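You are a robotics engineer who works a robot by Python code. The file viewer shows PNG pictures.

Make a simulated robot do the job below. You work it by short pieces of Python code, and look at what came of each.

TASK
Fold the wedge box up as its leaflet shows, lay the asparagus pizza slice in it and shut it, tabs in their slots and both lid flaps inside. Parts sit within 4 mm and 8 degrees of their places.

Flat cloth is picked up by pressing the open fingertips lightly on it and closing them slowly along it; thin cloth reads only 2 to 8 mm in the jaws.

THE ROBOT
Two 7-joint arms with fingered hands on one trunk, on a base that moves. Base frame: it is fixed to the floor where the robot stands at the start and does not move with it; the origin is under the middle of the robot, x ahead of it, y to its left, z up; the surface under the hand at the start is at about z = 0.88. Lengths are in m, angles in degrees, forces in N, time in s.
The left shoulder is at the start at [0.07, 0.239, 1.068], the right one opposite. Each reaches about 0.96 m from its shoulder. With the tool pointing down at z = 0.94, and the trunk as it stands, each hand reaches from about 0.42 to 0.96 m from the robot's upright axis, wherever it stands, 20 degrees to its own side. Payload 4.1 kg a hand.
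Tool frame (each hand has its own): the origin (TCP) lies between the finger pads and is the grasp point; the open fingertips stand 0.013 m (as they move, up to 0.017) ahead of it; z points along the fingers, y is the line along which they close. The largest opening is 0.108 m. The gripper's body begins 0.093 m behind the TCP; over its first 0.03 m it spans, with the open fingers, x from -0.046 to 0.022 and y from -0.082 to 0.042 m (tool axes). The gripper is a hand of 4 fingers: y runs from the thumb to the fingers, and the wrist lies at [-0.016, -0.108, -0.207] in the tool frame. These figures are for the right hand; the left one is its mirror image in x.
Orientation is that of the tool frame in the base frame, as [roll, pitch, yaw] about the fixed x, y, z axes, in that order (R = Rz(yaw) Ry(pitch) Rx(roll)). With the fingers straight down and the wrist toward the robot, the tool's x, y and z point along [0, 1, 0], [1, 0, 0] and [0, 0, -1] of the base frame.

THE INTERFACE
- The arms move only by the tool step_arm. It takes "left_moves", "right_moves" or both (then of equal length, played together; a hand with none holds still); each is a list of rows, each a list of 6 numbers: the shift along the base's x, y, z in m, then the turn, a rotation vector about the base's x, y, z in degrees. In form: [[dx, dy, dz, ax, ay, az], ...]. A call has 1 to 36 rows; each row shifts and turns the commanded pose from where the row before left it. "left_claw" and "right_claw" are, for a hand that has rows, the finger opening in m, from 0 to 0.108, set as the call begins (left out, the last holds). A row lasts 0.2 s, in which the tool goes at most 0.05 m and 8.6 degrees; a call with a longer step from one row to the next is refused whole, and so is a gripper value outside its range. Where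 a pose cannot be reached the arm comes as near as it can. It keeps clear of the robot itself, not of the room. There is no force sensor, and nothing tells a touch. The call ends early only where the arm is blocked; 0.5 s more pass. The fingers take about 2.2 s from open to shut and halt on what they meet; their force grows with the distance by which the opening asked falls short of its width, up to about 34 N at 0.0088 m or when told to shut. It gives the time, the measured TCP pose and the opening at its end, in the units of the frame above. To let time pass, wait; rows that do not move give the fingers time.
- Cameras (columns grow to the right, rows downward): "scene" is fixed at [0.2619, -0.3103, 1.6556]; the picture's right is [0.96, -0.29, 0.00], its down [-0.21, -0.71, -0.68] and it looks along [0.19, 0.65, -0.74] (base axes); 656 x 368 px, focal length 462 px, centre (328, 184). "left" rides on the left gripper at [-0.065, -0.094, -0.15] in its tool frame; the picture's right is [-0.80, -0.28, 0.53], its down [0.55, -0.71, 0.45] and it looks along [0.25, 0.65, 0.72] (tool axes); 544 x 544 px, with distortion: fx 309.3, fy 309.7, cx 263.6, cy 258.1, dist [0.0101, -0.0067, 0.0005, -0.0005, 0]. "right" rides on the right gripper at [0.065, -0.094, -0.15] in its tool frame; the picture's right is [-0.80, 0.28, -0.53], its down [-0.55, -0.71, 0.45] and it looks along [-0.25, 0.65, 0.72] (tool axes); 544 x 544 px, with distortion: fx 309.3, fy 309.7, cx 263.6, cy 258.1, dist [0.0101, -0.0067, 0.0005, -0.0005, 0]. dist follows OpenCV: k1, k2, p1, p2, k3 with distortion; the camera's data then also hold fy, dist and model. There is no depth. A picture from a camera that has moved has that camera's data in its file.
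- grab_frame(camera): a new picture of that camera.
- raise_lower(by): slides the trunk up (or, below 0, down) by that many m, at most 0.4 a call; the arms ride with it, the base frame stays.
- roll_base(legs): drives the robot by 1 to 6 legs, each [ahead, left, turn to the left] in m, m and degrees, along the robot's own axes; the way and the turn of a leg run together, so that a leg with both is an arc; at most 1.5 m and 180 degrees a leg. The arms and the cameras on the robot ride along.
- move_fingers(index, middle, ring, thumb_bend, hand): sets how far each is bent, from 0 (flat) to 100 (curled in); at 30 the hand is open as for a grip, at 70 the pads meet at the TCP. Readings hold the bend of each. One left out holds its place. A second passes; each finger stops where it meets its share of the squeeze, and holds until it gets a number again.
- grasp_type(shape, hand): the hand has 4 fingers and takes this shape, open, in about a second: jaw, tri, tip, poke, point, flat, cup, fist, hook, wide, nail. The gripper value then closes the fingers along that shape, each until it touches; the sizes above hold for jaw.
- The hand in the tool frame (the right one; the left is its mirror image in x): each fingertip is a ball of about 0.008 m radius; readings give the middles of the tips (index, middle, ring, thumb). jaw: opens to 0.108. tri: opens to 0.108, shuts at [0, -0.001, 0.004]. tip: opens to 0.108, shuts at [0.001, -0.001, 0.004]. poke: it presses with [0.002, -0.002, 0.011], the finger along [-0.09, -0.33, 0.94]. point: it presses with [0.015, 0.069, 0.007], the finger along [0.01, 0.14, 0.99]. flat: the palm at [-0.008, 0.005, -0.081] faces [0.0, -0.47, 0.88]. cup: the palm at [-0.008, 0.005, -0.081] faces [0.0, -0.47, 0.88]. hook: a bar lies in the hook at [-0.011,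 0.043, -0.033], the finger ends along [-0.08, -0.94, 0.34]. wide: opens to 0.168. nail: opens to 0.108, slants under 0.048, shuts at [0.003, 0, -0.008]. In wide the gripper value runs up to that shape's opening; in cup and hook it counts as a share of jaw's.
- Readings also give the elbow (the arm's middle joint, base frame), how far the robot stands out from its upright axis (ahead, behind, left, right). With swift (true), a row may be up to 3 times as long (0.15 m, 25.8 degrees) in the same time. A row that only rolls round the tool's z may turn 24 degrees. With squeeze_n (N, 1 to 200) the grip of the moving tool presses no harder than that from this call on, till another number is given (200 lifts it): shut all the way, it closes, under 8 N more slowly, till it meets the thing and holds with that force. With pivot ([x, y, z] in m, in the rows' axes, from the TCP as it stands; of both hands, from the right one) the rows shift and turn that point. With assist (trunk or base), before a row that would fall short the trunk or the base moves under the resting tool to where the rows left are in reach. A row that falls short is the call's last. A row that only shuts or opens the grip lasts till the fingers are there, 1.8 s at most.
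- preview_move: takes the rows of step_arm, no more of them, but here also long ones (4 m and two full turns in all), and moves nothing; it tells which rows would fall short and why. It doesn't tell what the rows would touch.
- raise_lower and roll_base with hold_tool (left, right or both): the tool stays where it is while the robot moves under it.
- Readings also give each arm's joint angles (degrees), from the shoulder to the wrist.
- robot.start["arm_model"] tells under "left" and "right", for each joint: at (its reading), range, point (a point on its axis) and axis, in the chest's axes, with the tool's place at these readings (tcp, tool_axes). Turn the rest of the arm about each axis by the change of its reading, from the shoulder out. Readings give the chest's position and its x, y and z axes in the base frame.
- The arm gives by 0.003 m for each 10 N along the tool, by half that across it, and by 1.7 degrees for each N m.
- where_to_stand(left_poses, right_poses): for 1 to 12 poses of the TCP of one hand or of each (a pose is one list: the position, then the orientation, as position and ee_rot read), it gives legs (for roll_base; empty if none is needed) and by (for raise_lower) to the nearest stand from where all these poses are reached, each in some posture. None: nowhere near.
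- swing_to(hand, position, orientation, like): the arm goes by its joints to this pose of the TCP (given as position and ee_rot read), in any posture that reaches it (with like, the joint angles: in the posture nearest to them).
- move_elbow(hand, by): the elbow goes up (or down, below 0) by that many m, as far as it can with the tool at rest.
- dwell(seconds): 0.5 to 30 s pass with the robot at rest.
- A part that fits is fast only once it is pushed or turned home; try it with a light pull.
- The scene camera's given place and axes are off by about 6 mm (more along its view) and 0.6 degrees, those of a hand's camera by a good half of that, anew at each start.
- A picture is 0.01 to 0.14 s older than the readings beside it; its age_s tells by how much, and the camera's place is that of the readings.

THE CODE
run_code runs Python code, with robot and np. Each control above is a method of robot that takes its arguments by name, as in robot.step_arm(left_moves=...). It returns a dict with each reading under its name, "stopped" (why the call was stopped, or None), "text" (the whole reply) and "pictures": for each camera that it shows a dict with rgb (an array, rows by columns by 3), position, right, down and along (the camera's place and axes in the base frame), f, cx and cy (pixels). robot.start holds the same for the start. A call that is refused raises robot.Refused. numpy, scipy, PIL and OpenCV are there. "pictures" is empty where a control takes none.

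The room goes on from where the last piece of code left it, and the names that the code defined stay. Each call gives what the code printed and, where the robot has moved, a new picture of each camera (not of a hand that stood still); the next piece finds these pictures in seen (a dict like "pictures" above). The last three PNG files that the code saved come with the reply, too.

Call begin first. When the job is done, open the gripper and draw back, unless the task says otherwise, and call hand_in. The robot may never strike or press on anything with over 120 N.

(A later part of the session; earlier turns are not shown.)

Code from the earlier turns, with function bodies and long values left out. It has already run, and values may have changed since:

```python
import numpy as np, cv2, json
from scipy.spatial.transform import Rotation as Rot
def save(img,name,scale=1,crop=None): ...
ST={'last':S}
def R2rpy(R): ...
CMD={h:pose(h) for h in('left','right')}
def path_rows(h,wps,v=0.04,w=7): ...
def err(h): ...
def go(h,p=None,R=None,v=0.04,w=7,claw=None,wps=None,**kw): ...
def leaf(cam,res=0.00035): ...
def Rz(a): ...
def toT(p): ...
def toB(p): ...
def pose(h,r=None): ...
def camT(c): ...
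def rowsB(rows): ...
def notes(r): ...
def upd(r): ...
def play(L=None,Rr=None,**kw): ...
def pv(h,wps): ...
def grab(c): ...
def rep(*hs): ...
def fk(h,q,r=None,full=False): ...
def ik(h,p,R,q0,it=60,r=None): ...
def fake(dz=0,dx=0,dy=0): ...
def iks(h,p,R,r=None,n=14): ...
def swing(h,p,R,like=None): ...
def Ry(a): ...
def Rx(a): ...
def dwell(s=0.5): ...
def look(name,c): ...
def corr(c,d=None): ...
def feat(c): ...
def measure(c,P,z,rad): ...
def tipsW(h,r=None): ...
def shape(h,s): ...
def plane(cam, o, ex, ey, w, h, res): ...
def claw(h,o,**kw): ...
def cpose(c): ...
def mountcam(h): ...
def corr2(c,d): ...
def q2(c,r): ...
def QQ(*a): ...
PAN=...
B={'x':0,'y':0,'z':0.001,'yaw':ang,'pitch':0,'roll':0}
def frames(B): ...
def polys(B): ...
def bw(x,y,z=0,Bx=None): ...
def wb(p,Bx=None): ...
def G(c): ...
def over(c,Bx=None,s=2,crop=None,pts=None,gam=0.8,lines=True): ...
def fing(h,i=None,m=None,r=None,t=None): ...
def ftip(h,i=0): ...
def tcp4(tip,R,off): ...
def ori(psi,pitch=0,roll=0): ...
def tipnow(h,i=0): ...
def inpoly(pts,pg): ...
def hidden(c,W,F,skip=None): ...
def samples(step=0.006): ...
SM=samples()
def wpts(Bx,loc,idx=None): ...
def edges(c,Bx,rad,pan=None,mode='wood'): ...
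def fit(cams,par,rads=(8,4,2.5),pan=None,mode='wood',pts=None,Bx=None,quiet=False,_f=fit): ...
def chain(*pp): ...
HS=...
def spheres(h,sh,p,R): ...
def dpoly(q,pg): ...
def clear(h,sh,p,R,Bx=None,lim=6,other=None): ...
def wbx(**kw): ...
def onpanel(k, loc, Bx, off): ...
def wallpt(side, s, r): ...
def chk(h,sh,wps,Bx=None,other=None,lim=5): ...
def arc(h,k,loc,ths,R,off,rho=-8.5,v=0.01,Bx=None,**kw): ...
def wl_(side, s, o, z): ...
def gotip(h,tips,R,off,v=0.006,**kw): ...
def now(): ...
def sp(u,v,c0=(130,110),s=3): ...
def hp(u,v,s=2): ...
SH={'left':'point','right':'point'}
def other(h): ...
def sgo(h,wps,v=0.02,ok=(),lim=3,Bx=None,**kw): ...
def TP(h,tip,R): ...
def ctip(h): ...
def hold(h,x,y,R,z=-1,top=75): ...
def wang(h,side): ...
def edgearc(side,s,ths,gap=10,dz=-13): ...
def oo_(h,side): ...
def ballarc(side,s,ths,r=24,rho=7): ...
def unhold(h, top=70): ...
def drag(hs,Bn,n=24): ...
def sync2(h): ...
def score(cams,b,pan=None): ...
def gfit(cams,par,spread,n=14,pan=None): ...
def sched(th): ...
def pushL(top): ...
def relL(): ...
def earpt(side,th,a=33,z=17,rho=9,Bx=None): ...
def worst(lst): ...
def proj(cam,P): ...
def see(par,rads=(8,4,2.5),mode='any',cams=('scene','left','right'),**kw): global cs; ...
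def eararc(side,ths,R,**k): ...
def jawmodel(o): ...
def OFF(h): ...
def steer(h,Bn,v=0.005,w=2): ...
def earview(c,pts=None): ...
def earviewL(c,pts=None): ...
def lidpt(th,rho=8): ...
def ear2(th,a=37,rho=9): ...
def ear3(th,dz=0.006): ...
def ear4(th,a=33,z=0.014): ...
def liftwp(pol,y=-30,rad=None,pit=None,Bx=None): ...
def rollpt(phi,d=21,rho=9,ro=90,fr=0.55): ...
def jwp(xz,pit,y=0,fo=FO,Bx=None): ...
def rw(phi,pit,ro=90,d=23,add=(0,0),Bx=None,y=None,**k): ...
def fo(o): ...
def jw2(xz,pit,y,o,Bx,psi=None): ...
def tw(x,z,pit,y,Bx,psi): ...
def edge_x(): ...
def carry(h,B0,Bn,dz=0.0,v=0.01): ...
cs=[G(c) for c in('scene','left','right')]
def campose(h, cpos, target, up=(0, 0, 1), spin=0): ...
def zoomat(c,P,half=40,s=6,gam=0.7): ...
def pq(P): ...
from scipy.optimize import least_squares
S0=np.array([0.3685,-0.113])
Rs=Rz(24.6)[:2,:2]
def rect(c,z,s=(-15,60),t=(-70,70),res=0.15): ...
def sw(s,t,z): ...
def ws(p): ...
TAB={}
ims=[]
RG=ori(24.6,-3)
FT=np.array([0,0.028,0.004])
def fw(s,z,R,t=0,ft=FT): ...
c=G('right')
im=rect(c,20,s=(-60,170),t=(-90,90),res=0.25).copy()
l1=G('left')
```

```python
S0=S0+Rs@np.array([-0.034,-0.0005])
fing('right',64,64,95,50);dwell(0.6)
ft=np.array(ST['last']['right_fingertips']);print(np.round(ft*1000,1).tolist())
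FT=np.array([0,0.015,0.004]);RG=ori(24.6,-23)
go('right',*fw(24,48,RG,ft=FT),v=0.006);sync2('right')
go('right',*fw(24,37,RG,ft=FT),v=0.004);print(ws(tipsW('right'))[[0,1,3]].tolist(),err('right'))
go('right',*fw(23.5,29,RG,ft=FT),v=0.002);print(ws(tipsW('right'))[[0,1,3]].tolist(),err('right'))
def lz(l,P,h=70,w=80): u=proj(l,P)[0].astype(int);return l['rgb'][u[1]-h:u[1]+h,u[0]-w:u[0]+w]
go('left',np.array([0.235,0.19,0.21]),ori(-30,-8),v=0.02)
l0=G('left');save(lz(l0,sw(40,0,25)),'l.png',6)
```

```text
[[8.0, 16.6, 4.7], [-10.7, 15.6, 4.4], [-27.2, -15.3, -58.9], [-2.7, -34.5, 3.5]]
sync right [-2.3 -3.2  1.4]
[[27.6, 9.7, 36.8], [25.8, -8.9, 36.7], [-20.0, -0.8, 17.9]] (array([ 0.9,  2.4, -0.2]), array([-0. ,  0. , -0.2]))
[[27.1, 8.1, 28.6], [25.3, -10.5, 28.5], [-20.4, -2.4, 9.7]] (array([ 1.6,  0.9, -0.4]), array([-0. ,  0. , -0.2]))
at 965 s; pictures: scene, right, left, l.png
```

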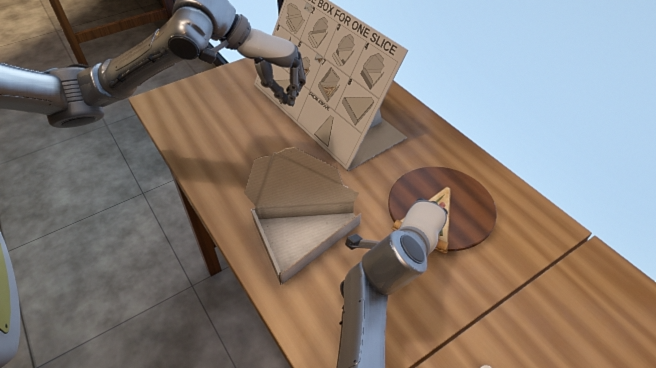

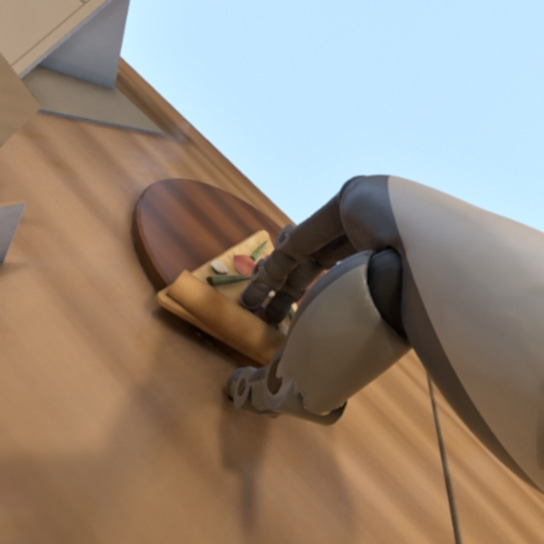

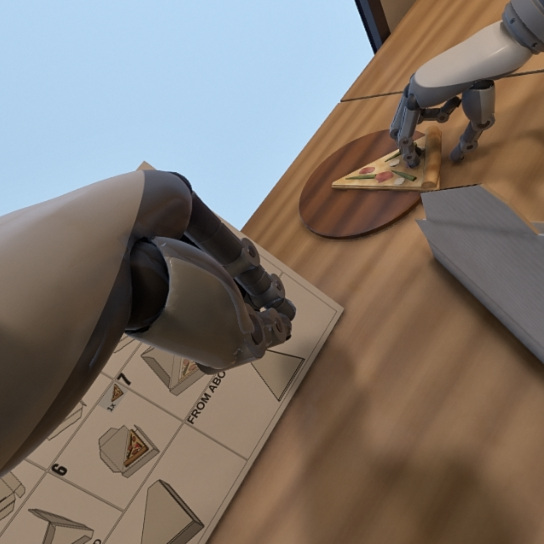

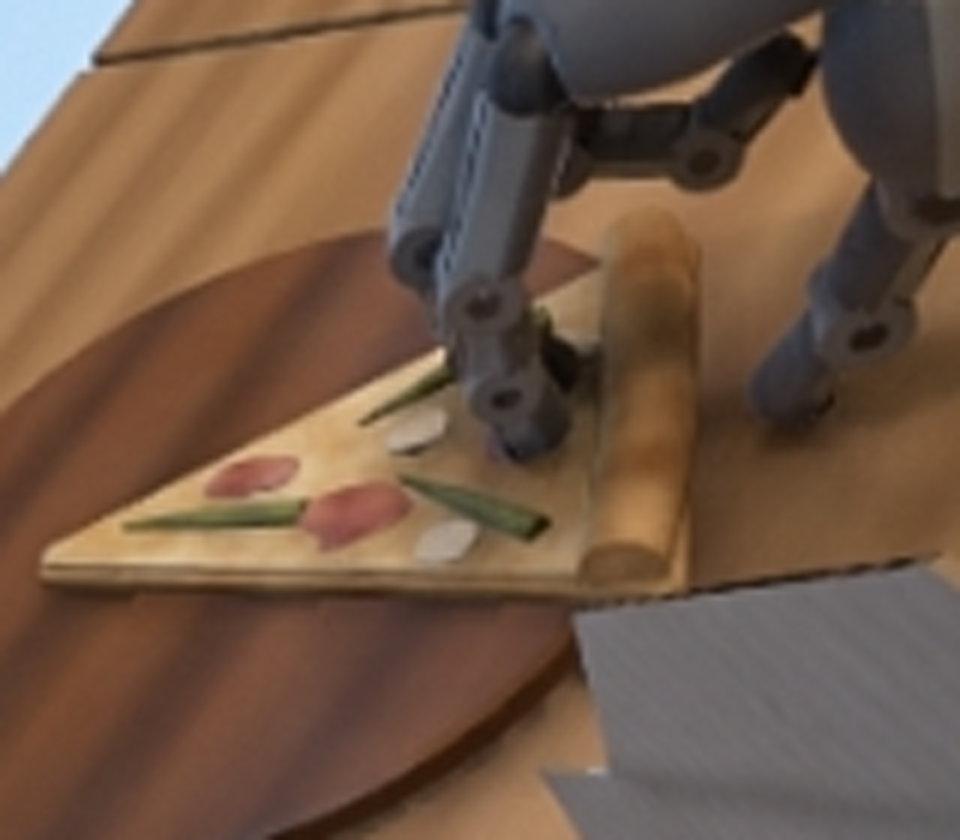

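```python
go('right',*fw(21.5,28.5,RG,ft=FT),v=0.002)
def st(): print(ws(tipsW('right'))[[0,1,3]].tolist(),err('right')[0],ST['last']['right_opening'],ST['last']['right_bend'])
st()
fing('right',65,65,None,60);st()
fing('right',72,72,None,69);st()
l0=G('left')
go('right',CMD['right'][0]+[0,0,0.008],v=0.002);st()
l1=G('left')
save(np.hstack([lz(l0,sw(50,0,25),50,70),lz(l1,sw(50,0,25),50,70)]),'l.png',6)
```

```text
[[22.5, 8.7, 29.5], [23.5, -9.6, 28.9], [-23.3, -2.2, 9.6]] [ 0.7  0.7 -0. ] 0.0363 [65.0, 64.0, 95.0, 55.0]
[[25.0, 7.3, 29.5], [23.6, -8.8, 29.5], [-9.6, -0.7, 16.7]] [0.6 0.3 0.2] 0.0231 [63.0, 63.0, 95.0, 62.0]
[[20.6, 10.8, 29.9], [22.1, -9.9, 30.6], [-11.1, -0.8, 16.9]] [0.6 0.6 3.3] 0.0216 [64.0, 65.0, 95.0, 68.0]
[[16.9, 11.3, 33.6], [19.3, -8.3, 34.2], [-13.3, -1.3, 20.3]] [-0.5  0.5 -0. ] 0.021 [67.0, 67.0, 95.0, 69.0]
at 970 s; pictures: scene, right, l.png
```

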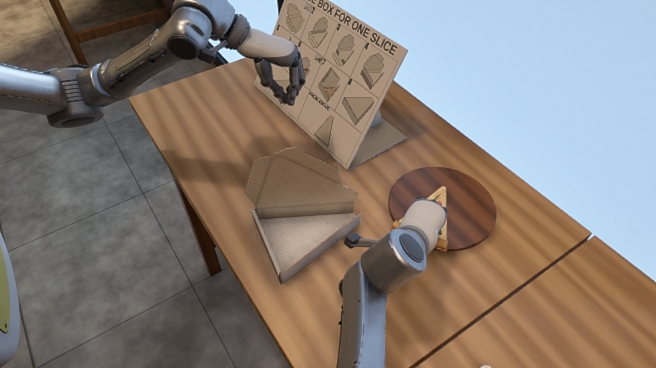

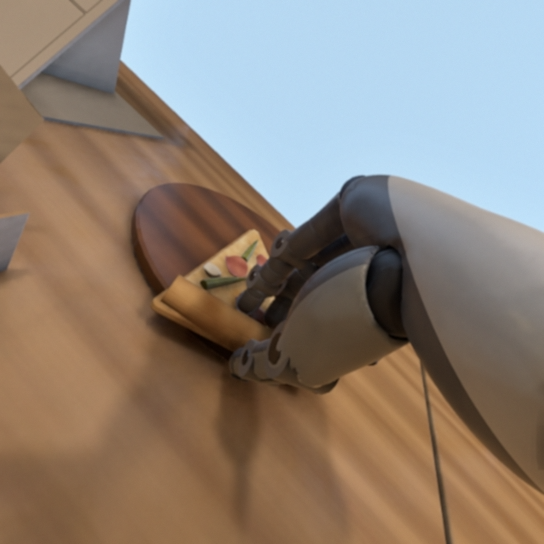

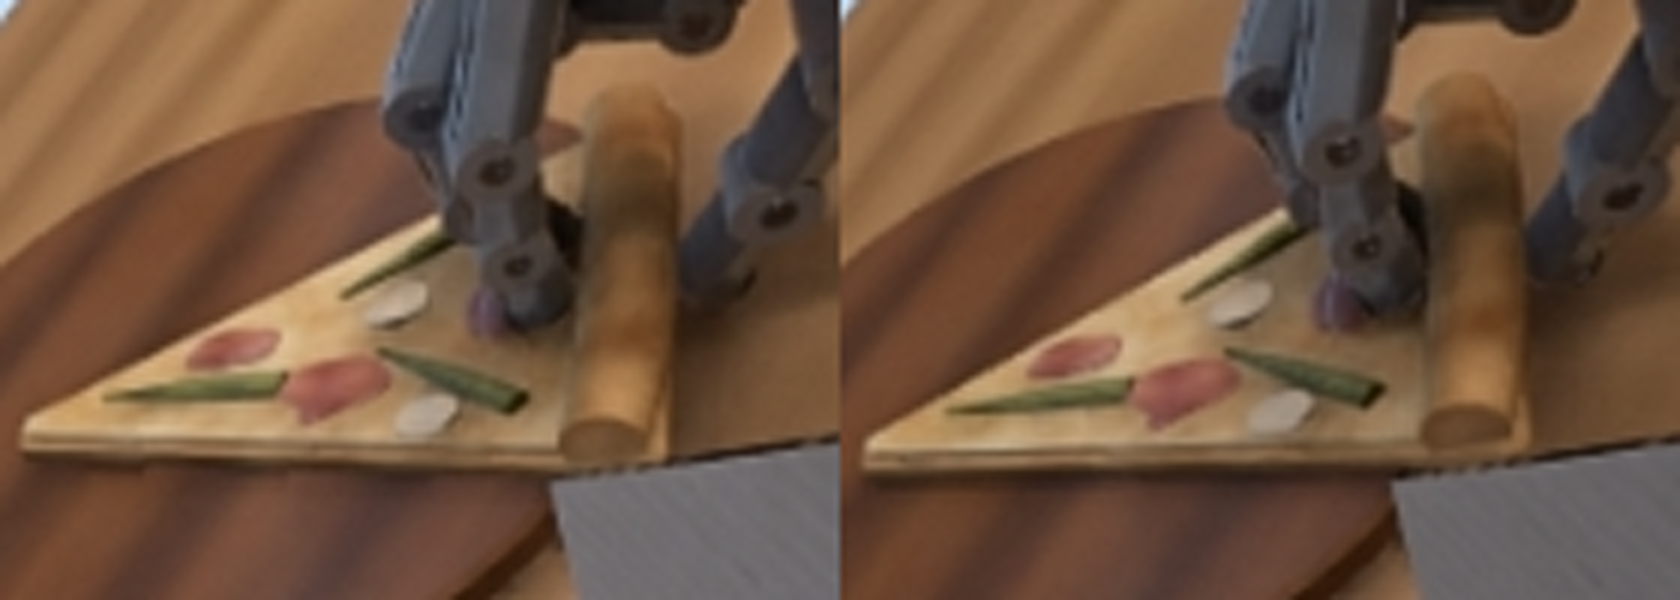

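```python
def tilt(h,R,piv,dp=(0,0,0)):
    p,Q=CMD[h];c=p+Q@piv+dp;return (c-R@piv,R)
PIV=np.array([0,-0.002,0.004]);ims=[]
for pit,dz in [(-26,0.005),(-30,0.003),(-33,0.003)]:
    go('right',*tilt('right',ori(24.6,pit),PIV,[0,0,dz]),v=0.002,w=1);st()
    l1=G('left');ims.append(lz(l1,sw(65,0,30),45,65))
    if ST['last']['right_opening']<0.018: break
save(np.hstack(ims),'l.png',4.5)
```

```text
[[17.2, 10.1, 37.2], [19.3, -9.1, 38.2], [-11.7, -2.3, 21.7]] [ 0.8  0.2 -1.8] 0.0199 [68.0, 67.0, 95.0, 69.0]
[[16.4, 10.8, 43.3], [18.3, -8.4, 44.6], [-11.5, -1.7, 26.0]] [0.  0.7 0.7] 0.02 [68.0, 67.0, 95.0, 69.0]
[[15.6, 9.7, 45.8], [17.5, -9.5, 47.1], [-11.2, -2.8, 27.0]] [ 0.1 -0.6 -0.4] 0.02 [68.0, 67.0, 95.0, 69.0]
at 974 s; pictures: scene, right, l.png
```

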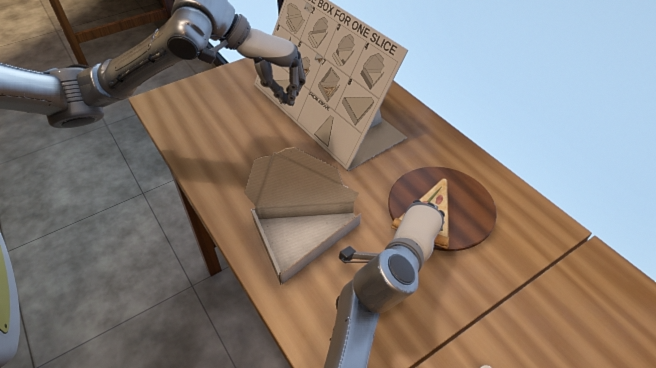

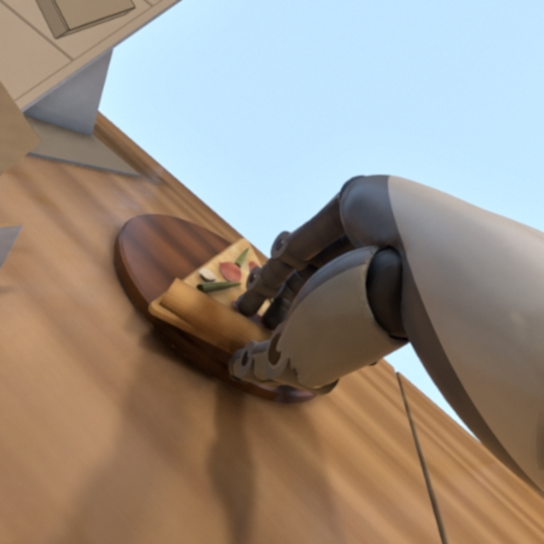

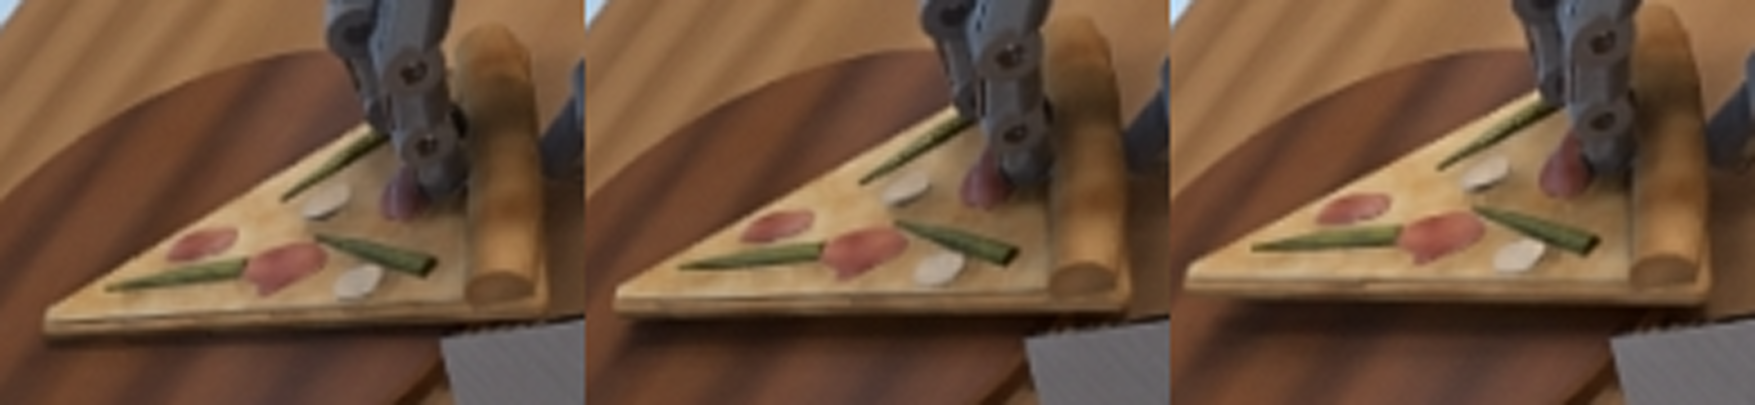

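```python
r0=G('right');dwell(4);st()
r1=G('right');l1=G('left');s1=G('scene')
save(np.hstack([r0['rgb'][220:360,130:310],r1['rgb'][220:360,130:310]]),'a.png',5)
save(l1['rgb'][120:210,320:460],'l.png',8)
save(s1['rgb'][165:260,385:470],'s.png',8)
```

```text
[[15.5, 9.9, 45.4], [17.4, -9.3, 46.7], [-11.4, -2.7, 26.6]] [-0.1 -0.5 -0.8] 0.02 [68.0, 67.0, 95.0, 69.0]
at 978 s; pictures: scene, a.png, l.png, s.png
```

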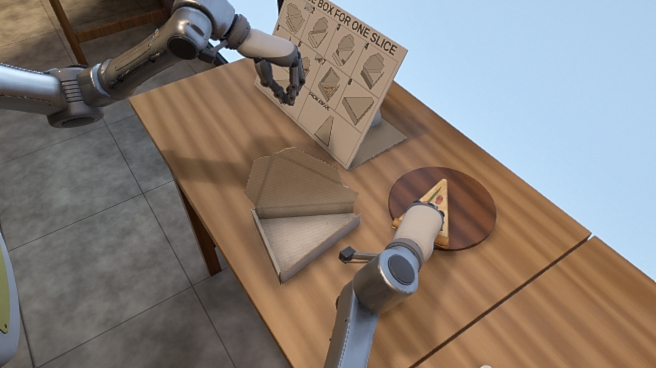

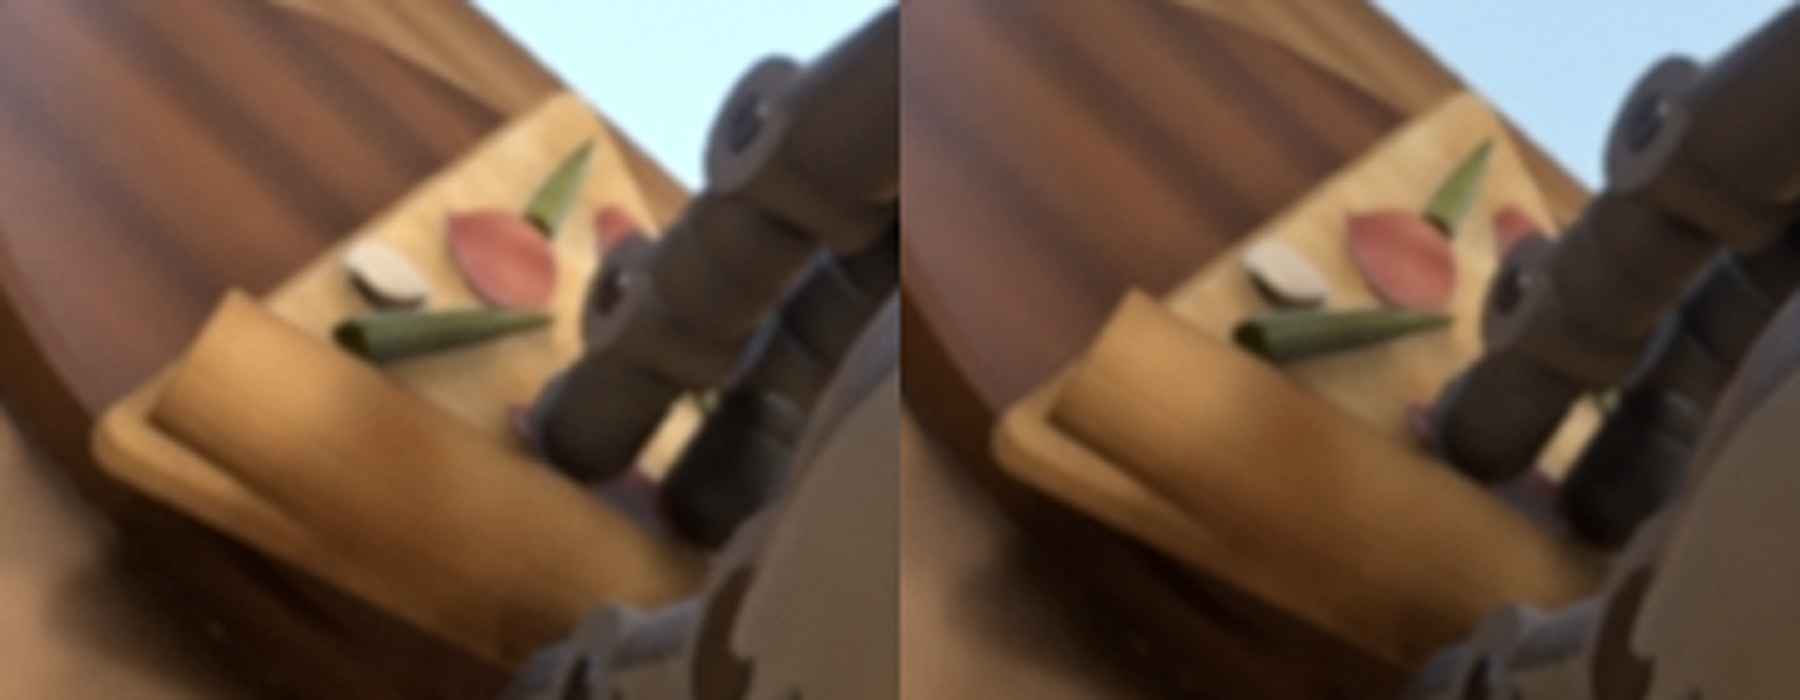

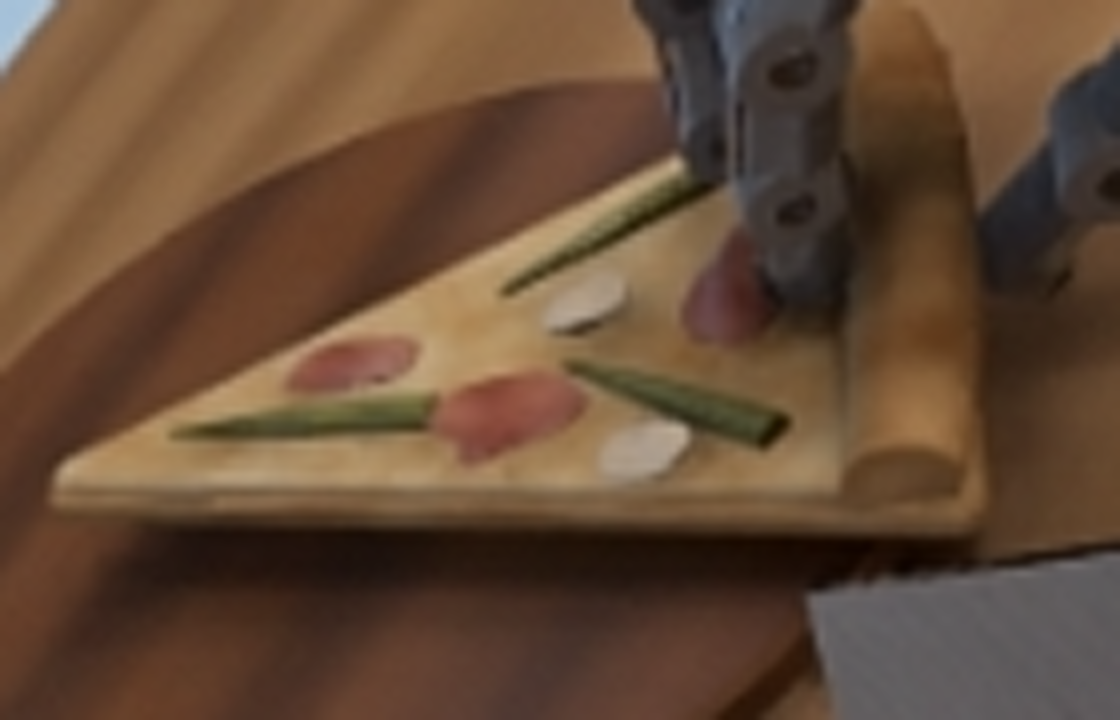

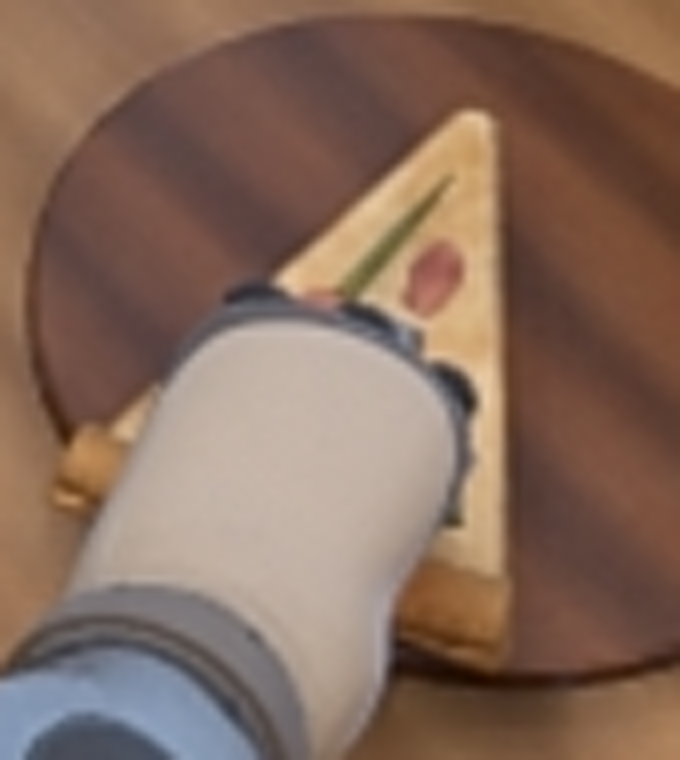

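```python
LM={'tip':(159.7,0,7),'cL':(-0.3,56.9,3.3),'cR':(-0.3,-57,3.3),'aspbase':(26.5,35.4,10.7),'asptip':(60.6,6.4,10.4),'mozz':(58,-7.7,9.8),'ham':(101.2,-8.6,8.1),'asp2':(135.3,-1.8,8.4)}
def px(cr,s,u,v): return np.array([cr[0]+(u+.5)/s-.5,cr[1]+(v+.5)/s-.5])
ob=[(r1,'tip',px((130,220),5,570,95)),(r1,'cL',px((130,220),5,94,440)),(r1,'aspbase',px((130,220),5,350,335)),(r1,'asptip',px((130,220),5,553,321)),(r1,'asp2',px((130,220),5,594,140)),
(l1,'tip',px((320,120),8,60,472)),(l1,'cL',px((320,120),8,985,520)),(l1,'aspbase',px((320,120),8,775,428)),(l1,'asptip',px((320,120),8,562,364)),(l1,'mozz',px((320,120),8,585,300)),(l1,'ham',px((320,120),8,352,364)),(l1,'asp2',px((320,120),8,170,435)),
(s1,'tip',px((385,165),8,478,115)),(s1,'asp2',px((385,165),8,455,175)),(s1,'ham',px((385,165),8,433,278)),(s1,'cR',px((385,165),8,500,662)),(s1,'cL',px((385,165),8,55,495))]
def sfit(ob,x0):
    def T(x): return x[:3],Rz(x[3])@Ry(x[4])@Rx(x[5])
    def f(x):
        p,R=T(x);return np.concatenate([(proj(c,p+R@np.array(LM[k])/1000)[0]-uv) for c,k,uv in ob])
    s=least_squares(f,x0,x_scale=[.001]*3+[1]*3,loss='soft_l1');print('slice',np.round(s.x[:3]*1000,1),np.round(s.x[3:],1),'res',np.round(np.abs(s.fun).max(),1));return T(s.x)
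ps,Rsl=sfit(ob,[S0[0],S0[1],0.025,27,0,0])
ph,Rh=pose('right');INH=(Rh.T@(ps-ph),Rh.T@Rsl)
tl=(tipsW('right')-ps)@Rsl*1000;print(np.round(tl,1))
SLV=np.array([[-3,57,0],[-3,-57,0],[160,-4,0],[160,4,0],[-4,0,0]])/1000
def hand4(p,R): Q=R@INH[1].T;return (p-Q@INH[0],Q)
def slw(x,y,z,yaw=0,pit=0): return hand4(bw(x,y,z),Rz(B['yaw']+yaw)@Ry(pit))
see(['x','y','yaw','lid'],cams=('scene','left'))
HS['tri20']={'idx':HS['jaw20']['idx'][:2*len(HS['jaw20']['idx'])//3],'th':HS['jaw20']['th']};SH['right']='tri20'
for x in (40,48,55):
  for z,pit in ((9,2.5),(14,4.5),(20,7)):
    w=slw(x,0,z,0,pit);print(x,z,pit,clear('right','tri20',*w,None,8),wb(w[0]+w[1]@ftip('right',3)),np.round(R2rpy(Rz(-B['yaw'])@w[1]),1))
```

```text
slice [ 335.5 -126.5   24.4] [28.2 -4.6 -3.1] res 2.1
[[ 19.2   5.7  19.8]
 [ 20.  -13.6  20.1]
 [-35.6 -30.2  62.4]
 [ -9.8  -4.2   2.8]]
977.7 Traceback (most recent call last):
  File "code35", line 3, in fit
    b=_f(cams,par,rads,pan,mode,pts,Bx,True)
  File "code34", line 55, in fit
    E=[edges(c,Bx,rad*(0.5 if c['name']=='scene' else 1)+0.5,pan,mode) for c in cams]
       ~~~~~^^^^^^^^^^^^^^^^^^^^^^^^^^^^^^^^^^^^^^^^^^^^^^^^^^^^^^^^^^
  File "code34", line 33, in edges
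    F=frames(Bx);W=wpts(Bx,SP);ok=~hidden(c,W,F)&((W-c['position'])@c['along']>0.03)
                   ~~~~^^^^^^^
  File "code34", line 30, in wpts
    m=K==k;W[m]=loc[m]@F[k][0].T+F[k][1]
                ~~~^^^
TypeError: unhashable type: 'numpy.ndarray'
at 978 s; pictures: none, as the robot has not moved
```

```python
SP=np.array([s[1] for s in SM])
see(['x','y','yaw','lid'],cams=('scene','left'))
HS['tri20']={'idx':HS['jaw20']['idx'][:2*len(HS['jaw20']['idx'])//3],'th':HS['jaw20']['th']};SH['right']='tri20'
for x in (44,52,60):
  for z,pit in ((9,2.5),(14,4.5),(20,7)):
    w=slw(x,0,z,0,pit);print(x,z,pit,clear('right','tri20',*w,None,8),wb(w[0]+w[1]@ftip('right',3)),np.round(R2rpy(Rz(-B['yaw'])@w[1]),1))
print(pv('right',[slw(200,-100,55),slw(55,0,55),slw(52,0,10,0,3)]))
rep('right')
```

```text
977.7 {'x': 80.1, 'y': 31.2, 'yaw': -10.1, 'lid': -1.3} [243, 94]
44 9 2.5 ['th-ro 5', 'th-rs 1', 'th-ri 1'] [34.3 -4.2 12.2] [154.3  -2.5  86.1]
44 14 4.5 ['th-rs 4', 'th-ri 4'] [34.4 -4.2 17.5] [156.3  -2.3  86.1]
44 20 7 [] [34.6 -4.2 23.9] [158.8  -2.2  86. ]
52 9 2.5 ['th-rs 8', 'th-ri 8'] [42.3 -4.2 12.2] [154.3  -2.5  86.1]
52 14 4.5 [] [42.4 -4.2 17.5] [156.3  -2.3  86.1]
52 20 7 [] [42.6 -4.2 23.9] [158.8  -2.2  86. ]
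60 9 2.5 [] [50.3 -4.2 12.2] [154.3  -2.5  86.1]
60 14 4.5 [] [50.4 -4.2 17.5] [156.3  -2.3  86.1]
60 20 7 [] [50.6 -4.2 23.9] [158.8  -2.2  86. ]
every row is in reach
right [ 342.5 -125.9   44.5] [147.    0.1 114.4] open 0.02 err [-0.1 -0.5 -0.8] [-0.1 -0.  -0.2] q [27.2, 28.5, -47.5, 80.0, -18.5, -19.4, 62.7]
at 978 s; pictures: scene
```

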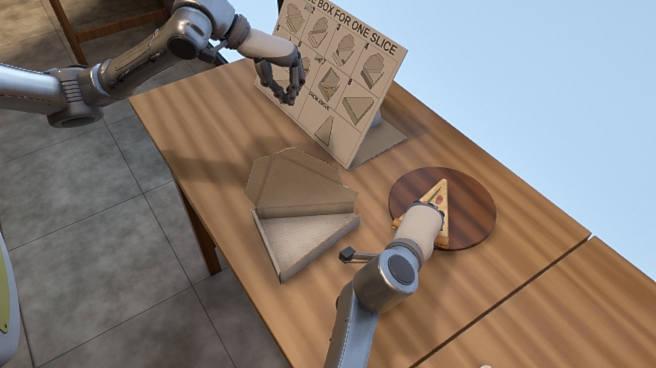

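```python
def slicechk(wps,Bx=None):
    # least distance from the slice's outline to the walls and lid along a path
    p,R=CMD['right'];F=frames(Bx or B);w={}
    pts=np.vstack([np.linspace(SLV[i],SLV[j],12) for i,j in((0,1),(1,2),(2,3),(3,0))]);pts=np.vstack([pts,pts+[0,0,0.007]])
    for row in path_rows('right',wps,0.006,2):
        p=p+np.array(row[:3]);R=Rot.from_rotvec(row[3:],degrees=True).as_matrix()@R
        W=p+(INH[0]+pts@INH[1].T)@R.T
        for k in PAN: w[k]=min(w.get(k,99),round(float(dpoly((W-F[k][1])@F[k][0],PAN[k][2]).min()*1000),1))
    return {k:v for k,v in w.items() if v<15}
go('left',np.array([0.2,0.24,0.2]),ori(-35,-5),v=0.03)
wps=[slw(262,-112,50,32,-2),slw(150,-85,52,8,-1),slw(58,-25,52,0,0),slw(49,-3,52,0,0)]
print(slicechk(wps),chk('right','tri20',wps,None,other('right'),8))
go('right',wps=wps[:2],v=0.008,w=1.5);st()
assert ST['last']['right_opening']>0.018
go('right',wps=wps[2:],v=0.008,w=1.5);st()
def drawslice(im,c,s,crop,p,R):
    W=p+(SLV[:4]+[0,0,0.007])@R.T;uv=(proj(c,W)+.5)*s-.5-np.array(crop[:2])*s
    cv2.polylines(im,[np.round(uv*16).astype(np.int32)],True,(255,0,0),1,cv2.LINE_AA,4);return im
def held(): p,R=pose('right');return p+R@INH[0],R@INH[1]
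see(['x','y','yaw','lid'])
cr=(0,100,400,450);save(drawslice(over(cs[2],B,2,crop=cr).copy(),cs[2],2,cr,*held()),'r.png')
cr=(220,130,420,310);save(drawslice(over(cs[0],B,4,crop=cr).copy(),cs[0],4,cr,*held()),'s.png')
```

```text
{'wr': 14.6, 'lid': 12.5} {}
[[-74.2, 93.1, 71.6], [-82.1, 75.4, 71.8], [-104.3, 97.0, 54.1]] [-0.2 -0.1 -0.6] 0.0197 [68.0, 67.0, 95.0, 69.0]
[[-110.1, 215.5, 71.2], [-120.4, 199.1, 71.4], [-139.6, 223.8, 54.2]] [ 0.3  0.6 -0.6] 0.0197 [68.0, 67.0, 95.0, 69.0]
987.6 {'x': 79.8, 'y': 32.0, 'yaw': -10.6, 'lid': -0.2} [232, 112, 75]
at 988 s; pictures: scene, right, left, r.png, s.png
```

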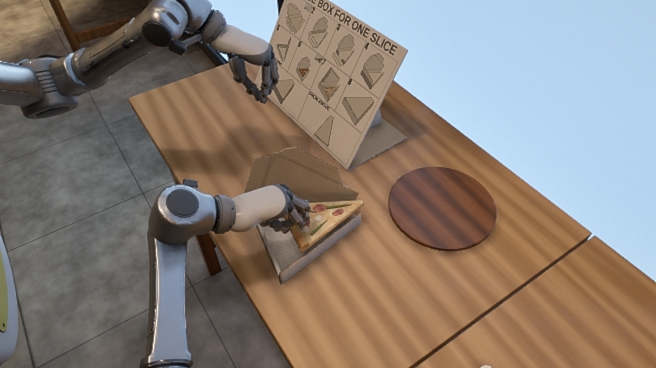

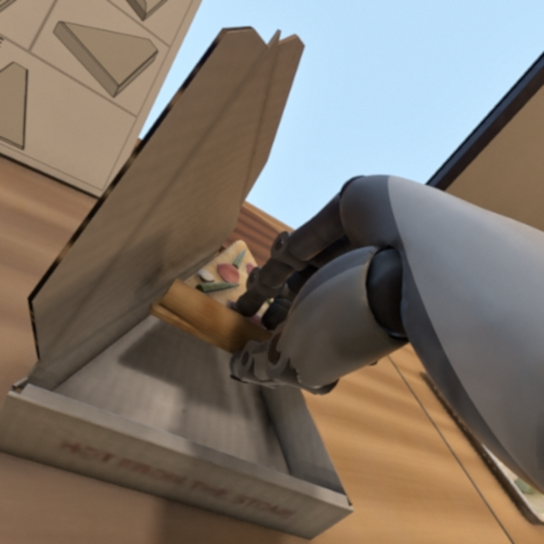

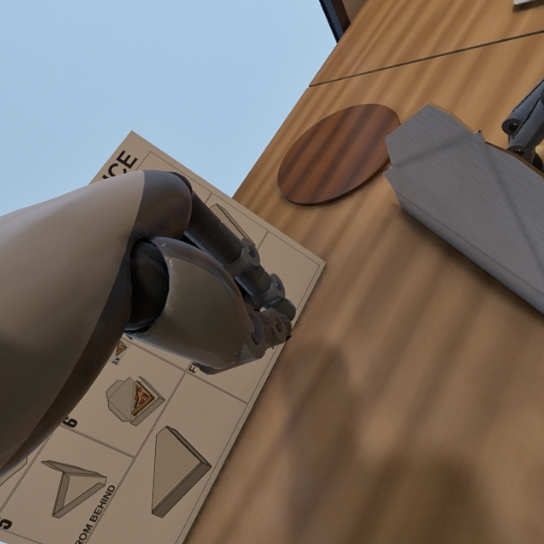

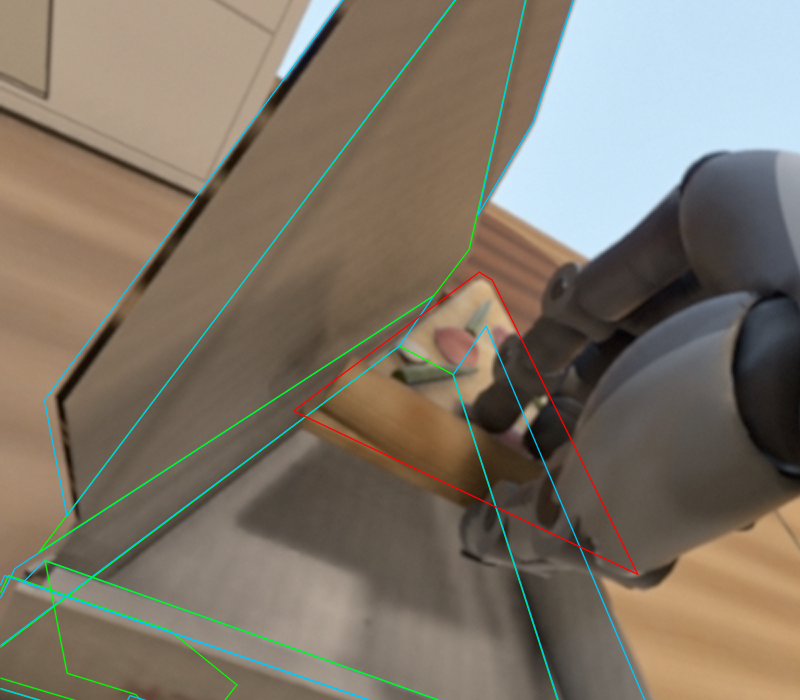

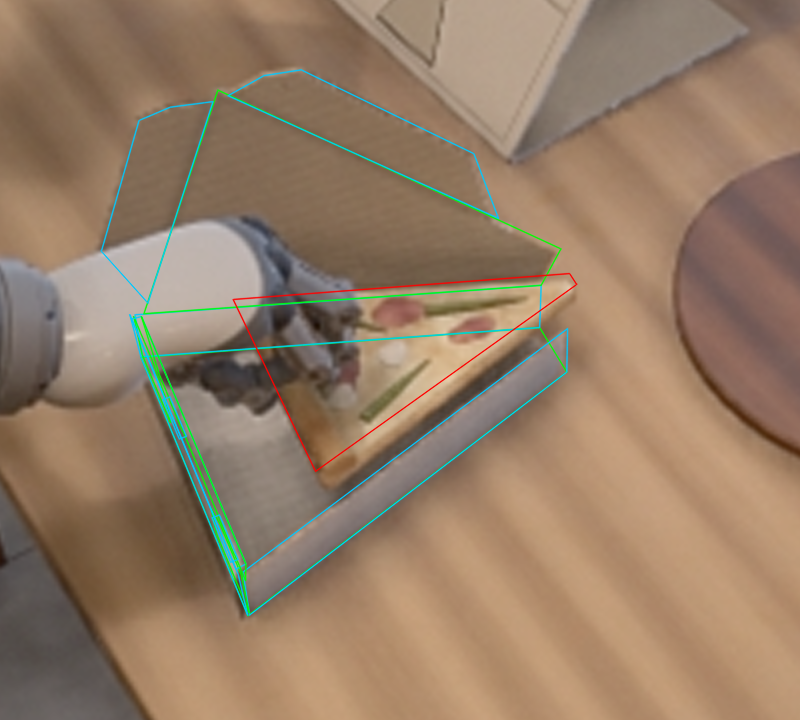

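```python
go('right',*slw(48,-1,40,0,1),v=0.004,w=1);st()
cs=[G(c) for c in('scene','left','right')]
Br=dict(B);fit([cs[2]],['x','y','yaw','z'],rads=(14,8,4,2.5),mode='any',Bx=Br)
cr=(0,100,400,544);save(drawslice(over(cs[2],Br,2,crop=cr).copy(),cs[2],2,cr,*held()),'r.png')
cr=(240,170,390,300);save(over(cs[0],B,6,crop=cr,lines=False),'s.png')
print(wb(held()[0],Br),wb(held()[0]))
```

```text
[[-109.8, 217.5, 58.9], [-120.2, 201.2, 59.2], [-139.4, 226.2, 42.3]] [ 0.4  0.2 -0.6] 0.0196 [68.0, 67.0, 95.0, 69.0]
{'x': 77.2, 'y': 32.4, 'yaw': -10.4, 'z': 1.0} [88]
[51.1 -0.8 39.4] [48.4 -0.7 39.4]
at 989 s; pictures: scene, right, r.png, s.png
```

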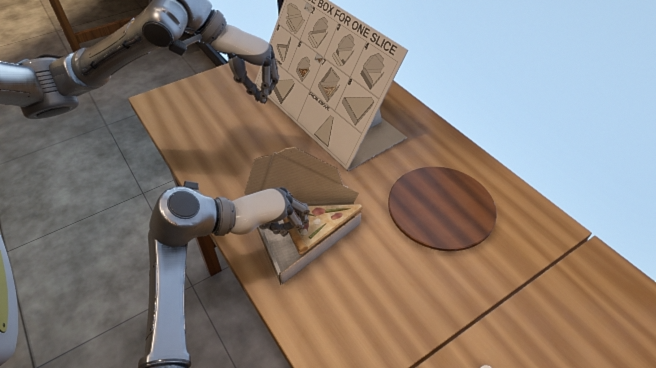

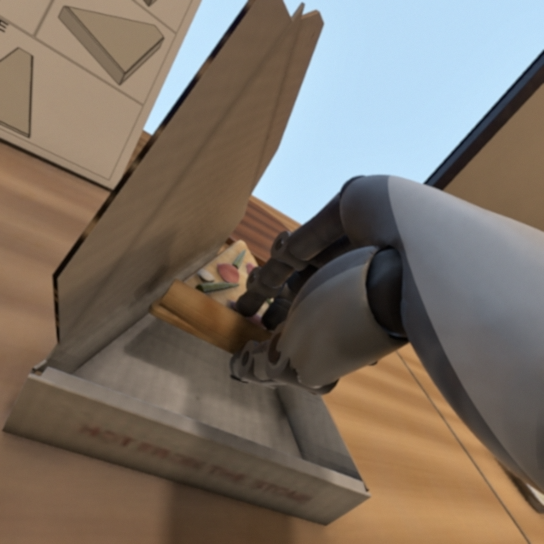

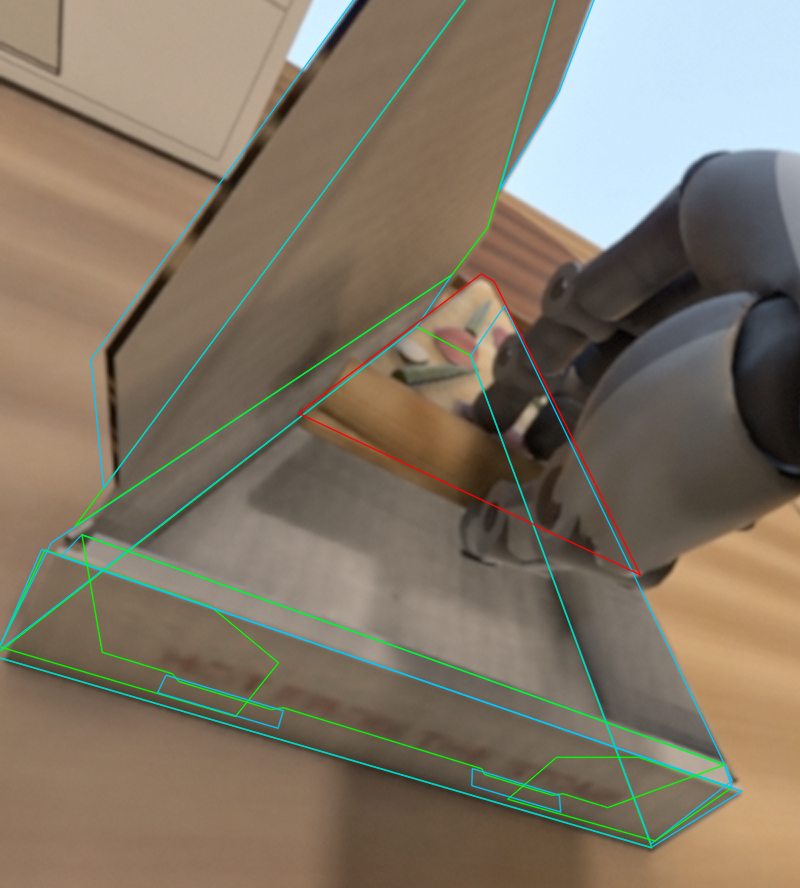

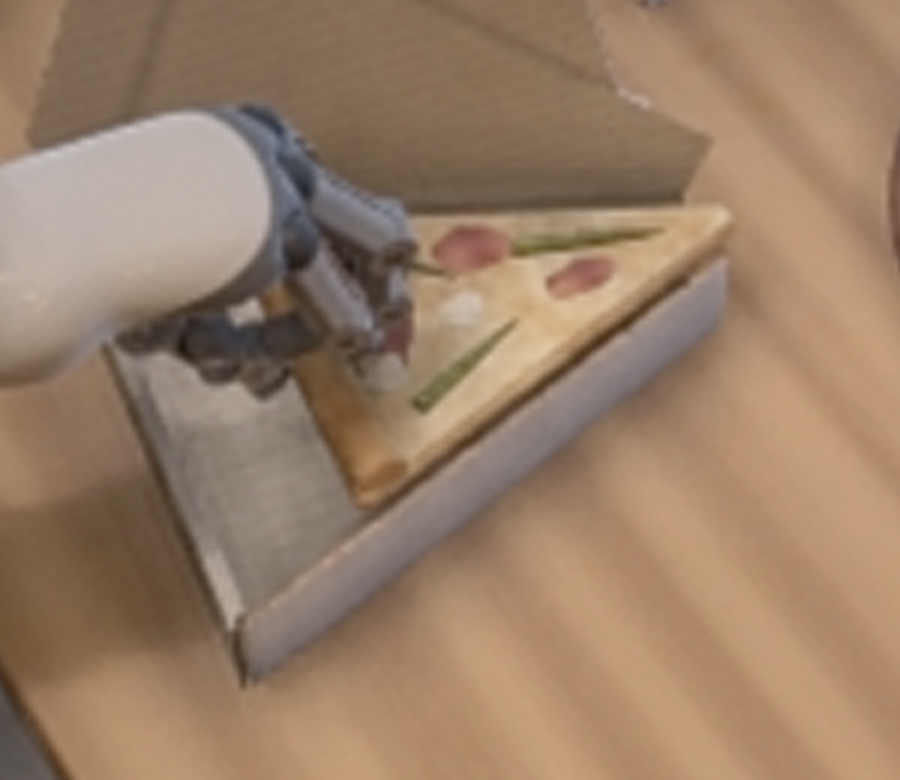

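```python
go('right',wps=[slw(47,2,40,0,1),slw(47,2,26,0,2)],v=0.003,w=1);st()
cs=[G(c) for c in('scene','left','right')]
cr=(0,100,400,544);save(drawslice(over(cs[2],B,2,crop=cr,lines=False).copy(),cs[2],2,cr,*held()),'r.png')
cr=(240,170,390,300);save(over(cs[0],B,6,crop=cr,lines=False),'s.png')
print(wb(tipsW('right')))
```

```text
[[-107.2, 221.7, 45.1], [-117.7, 205.5, 45.3], [-137.1, 230.8, 29.1]] [ 1.1  2.  -0. ] 0.0196 [68.0, 67.0, 95.0, 69.0]
[[ 67.6   9.9  45.1]
 [ 68.3  -9.4  45.3]
 [ 14.4 -26.7  89.8]
 [ 37.9   0.1  29.1]]
at 991 s; pictures: scene, right, r.png, s.png
```

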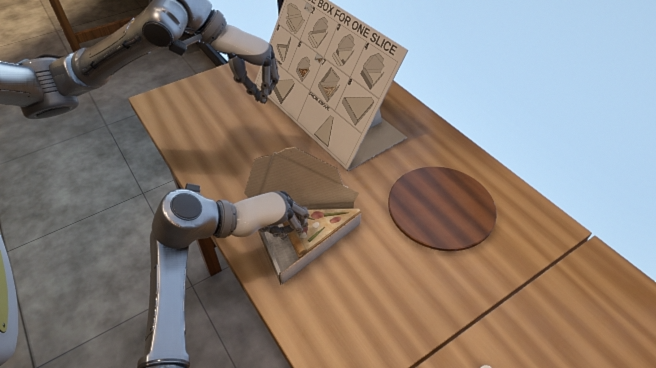

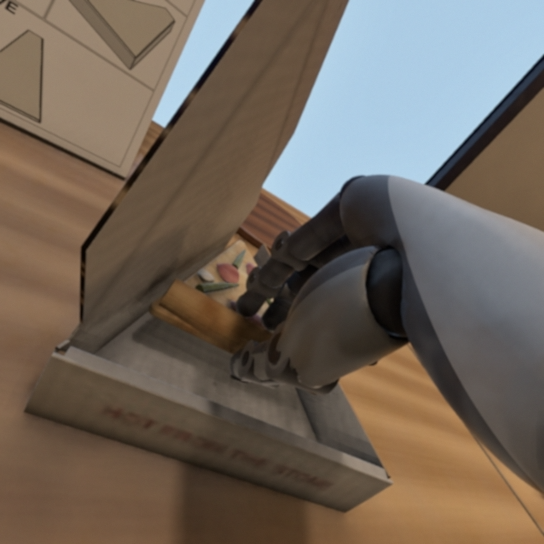

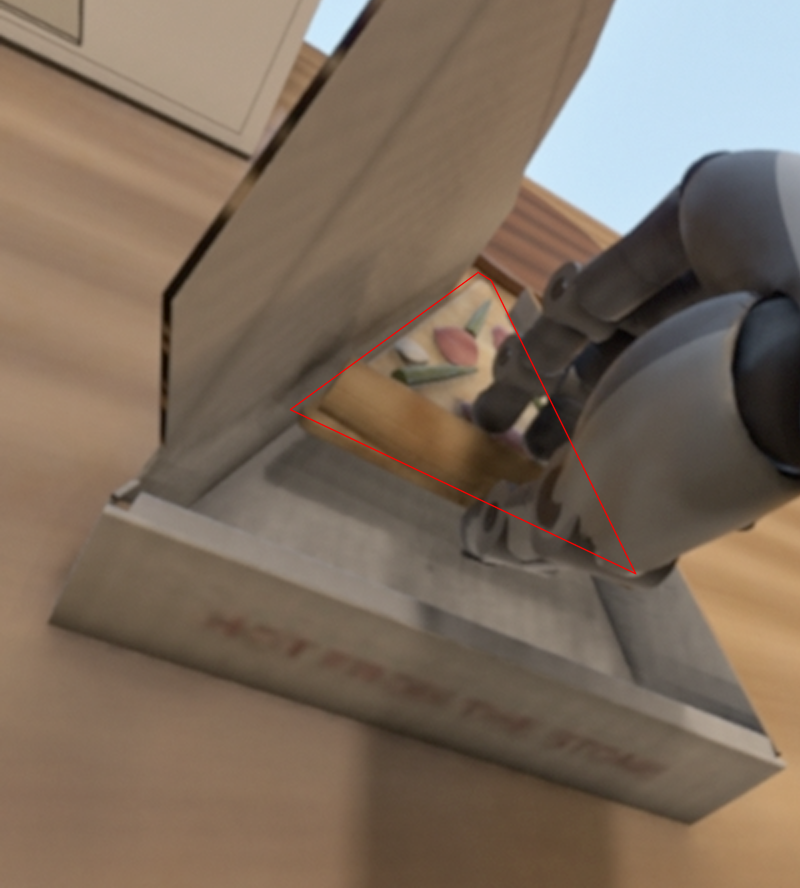

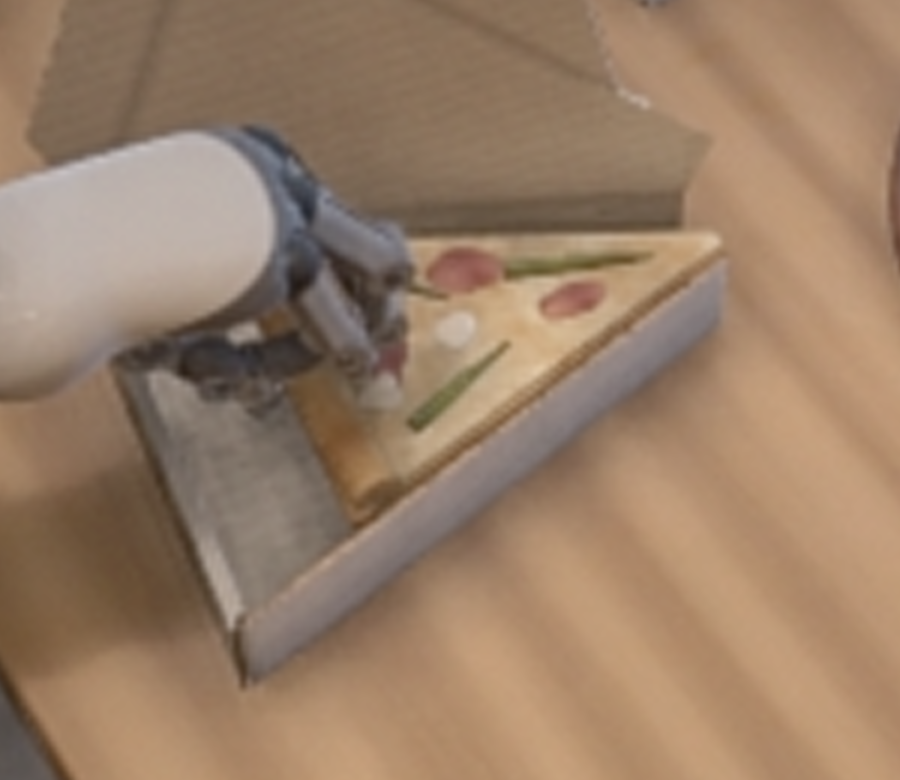

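```python
go('right',wps=[slw(48.5,1,16,0,3),slw(49,1,9.5,0,3)],v=0.002,w=1);st()
print(wb(tipsW('right')),clear('right','tri20',*pose('right'),None,8))
cs=[G(c) for c in('scene','left','right')]
cr=(0,100,400,544);save(drawslice(over(cs[2],B,2,crop=cr,lines=False).copy(),cs[2],2,cr,*held()),'r.png')
cr=(240,170,390,300);save(over(cs[0],B,6,crop=cr,lines=False),'s.png')
```

```text
[[-107.3, 219.4, 28.1], [-117.1, 202.3, 28.3], [-136.7, 227.6, 12.4]] [ 0.8  0.8 -0.3] 0.0196 [69.0, 67.0, 95.0, 69.0]
[[ 68.8   7.9  28.1]
 [ 70.6 -11.7  28.3]
 [ 17.1 -28.6  73.5]
 [ 40.1  -2.3  12.4]] ['th-rs 6', 'th-ri 6']
at 993 s; pictures: scene, right, r.png, s.png
```

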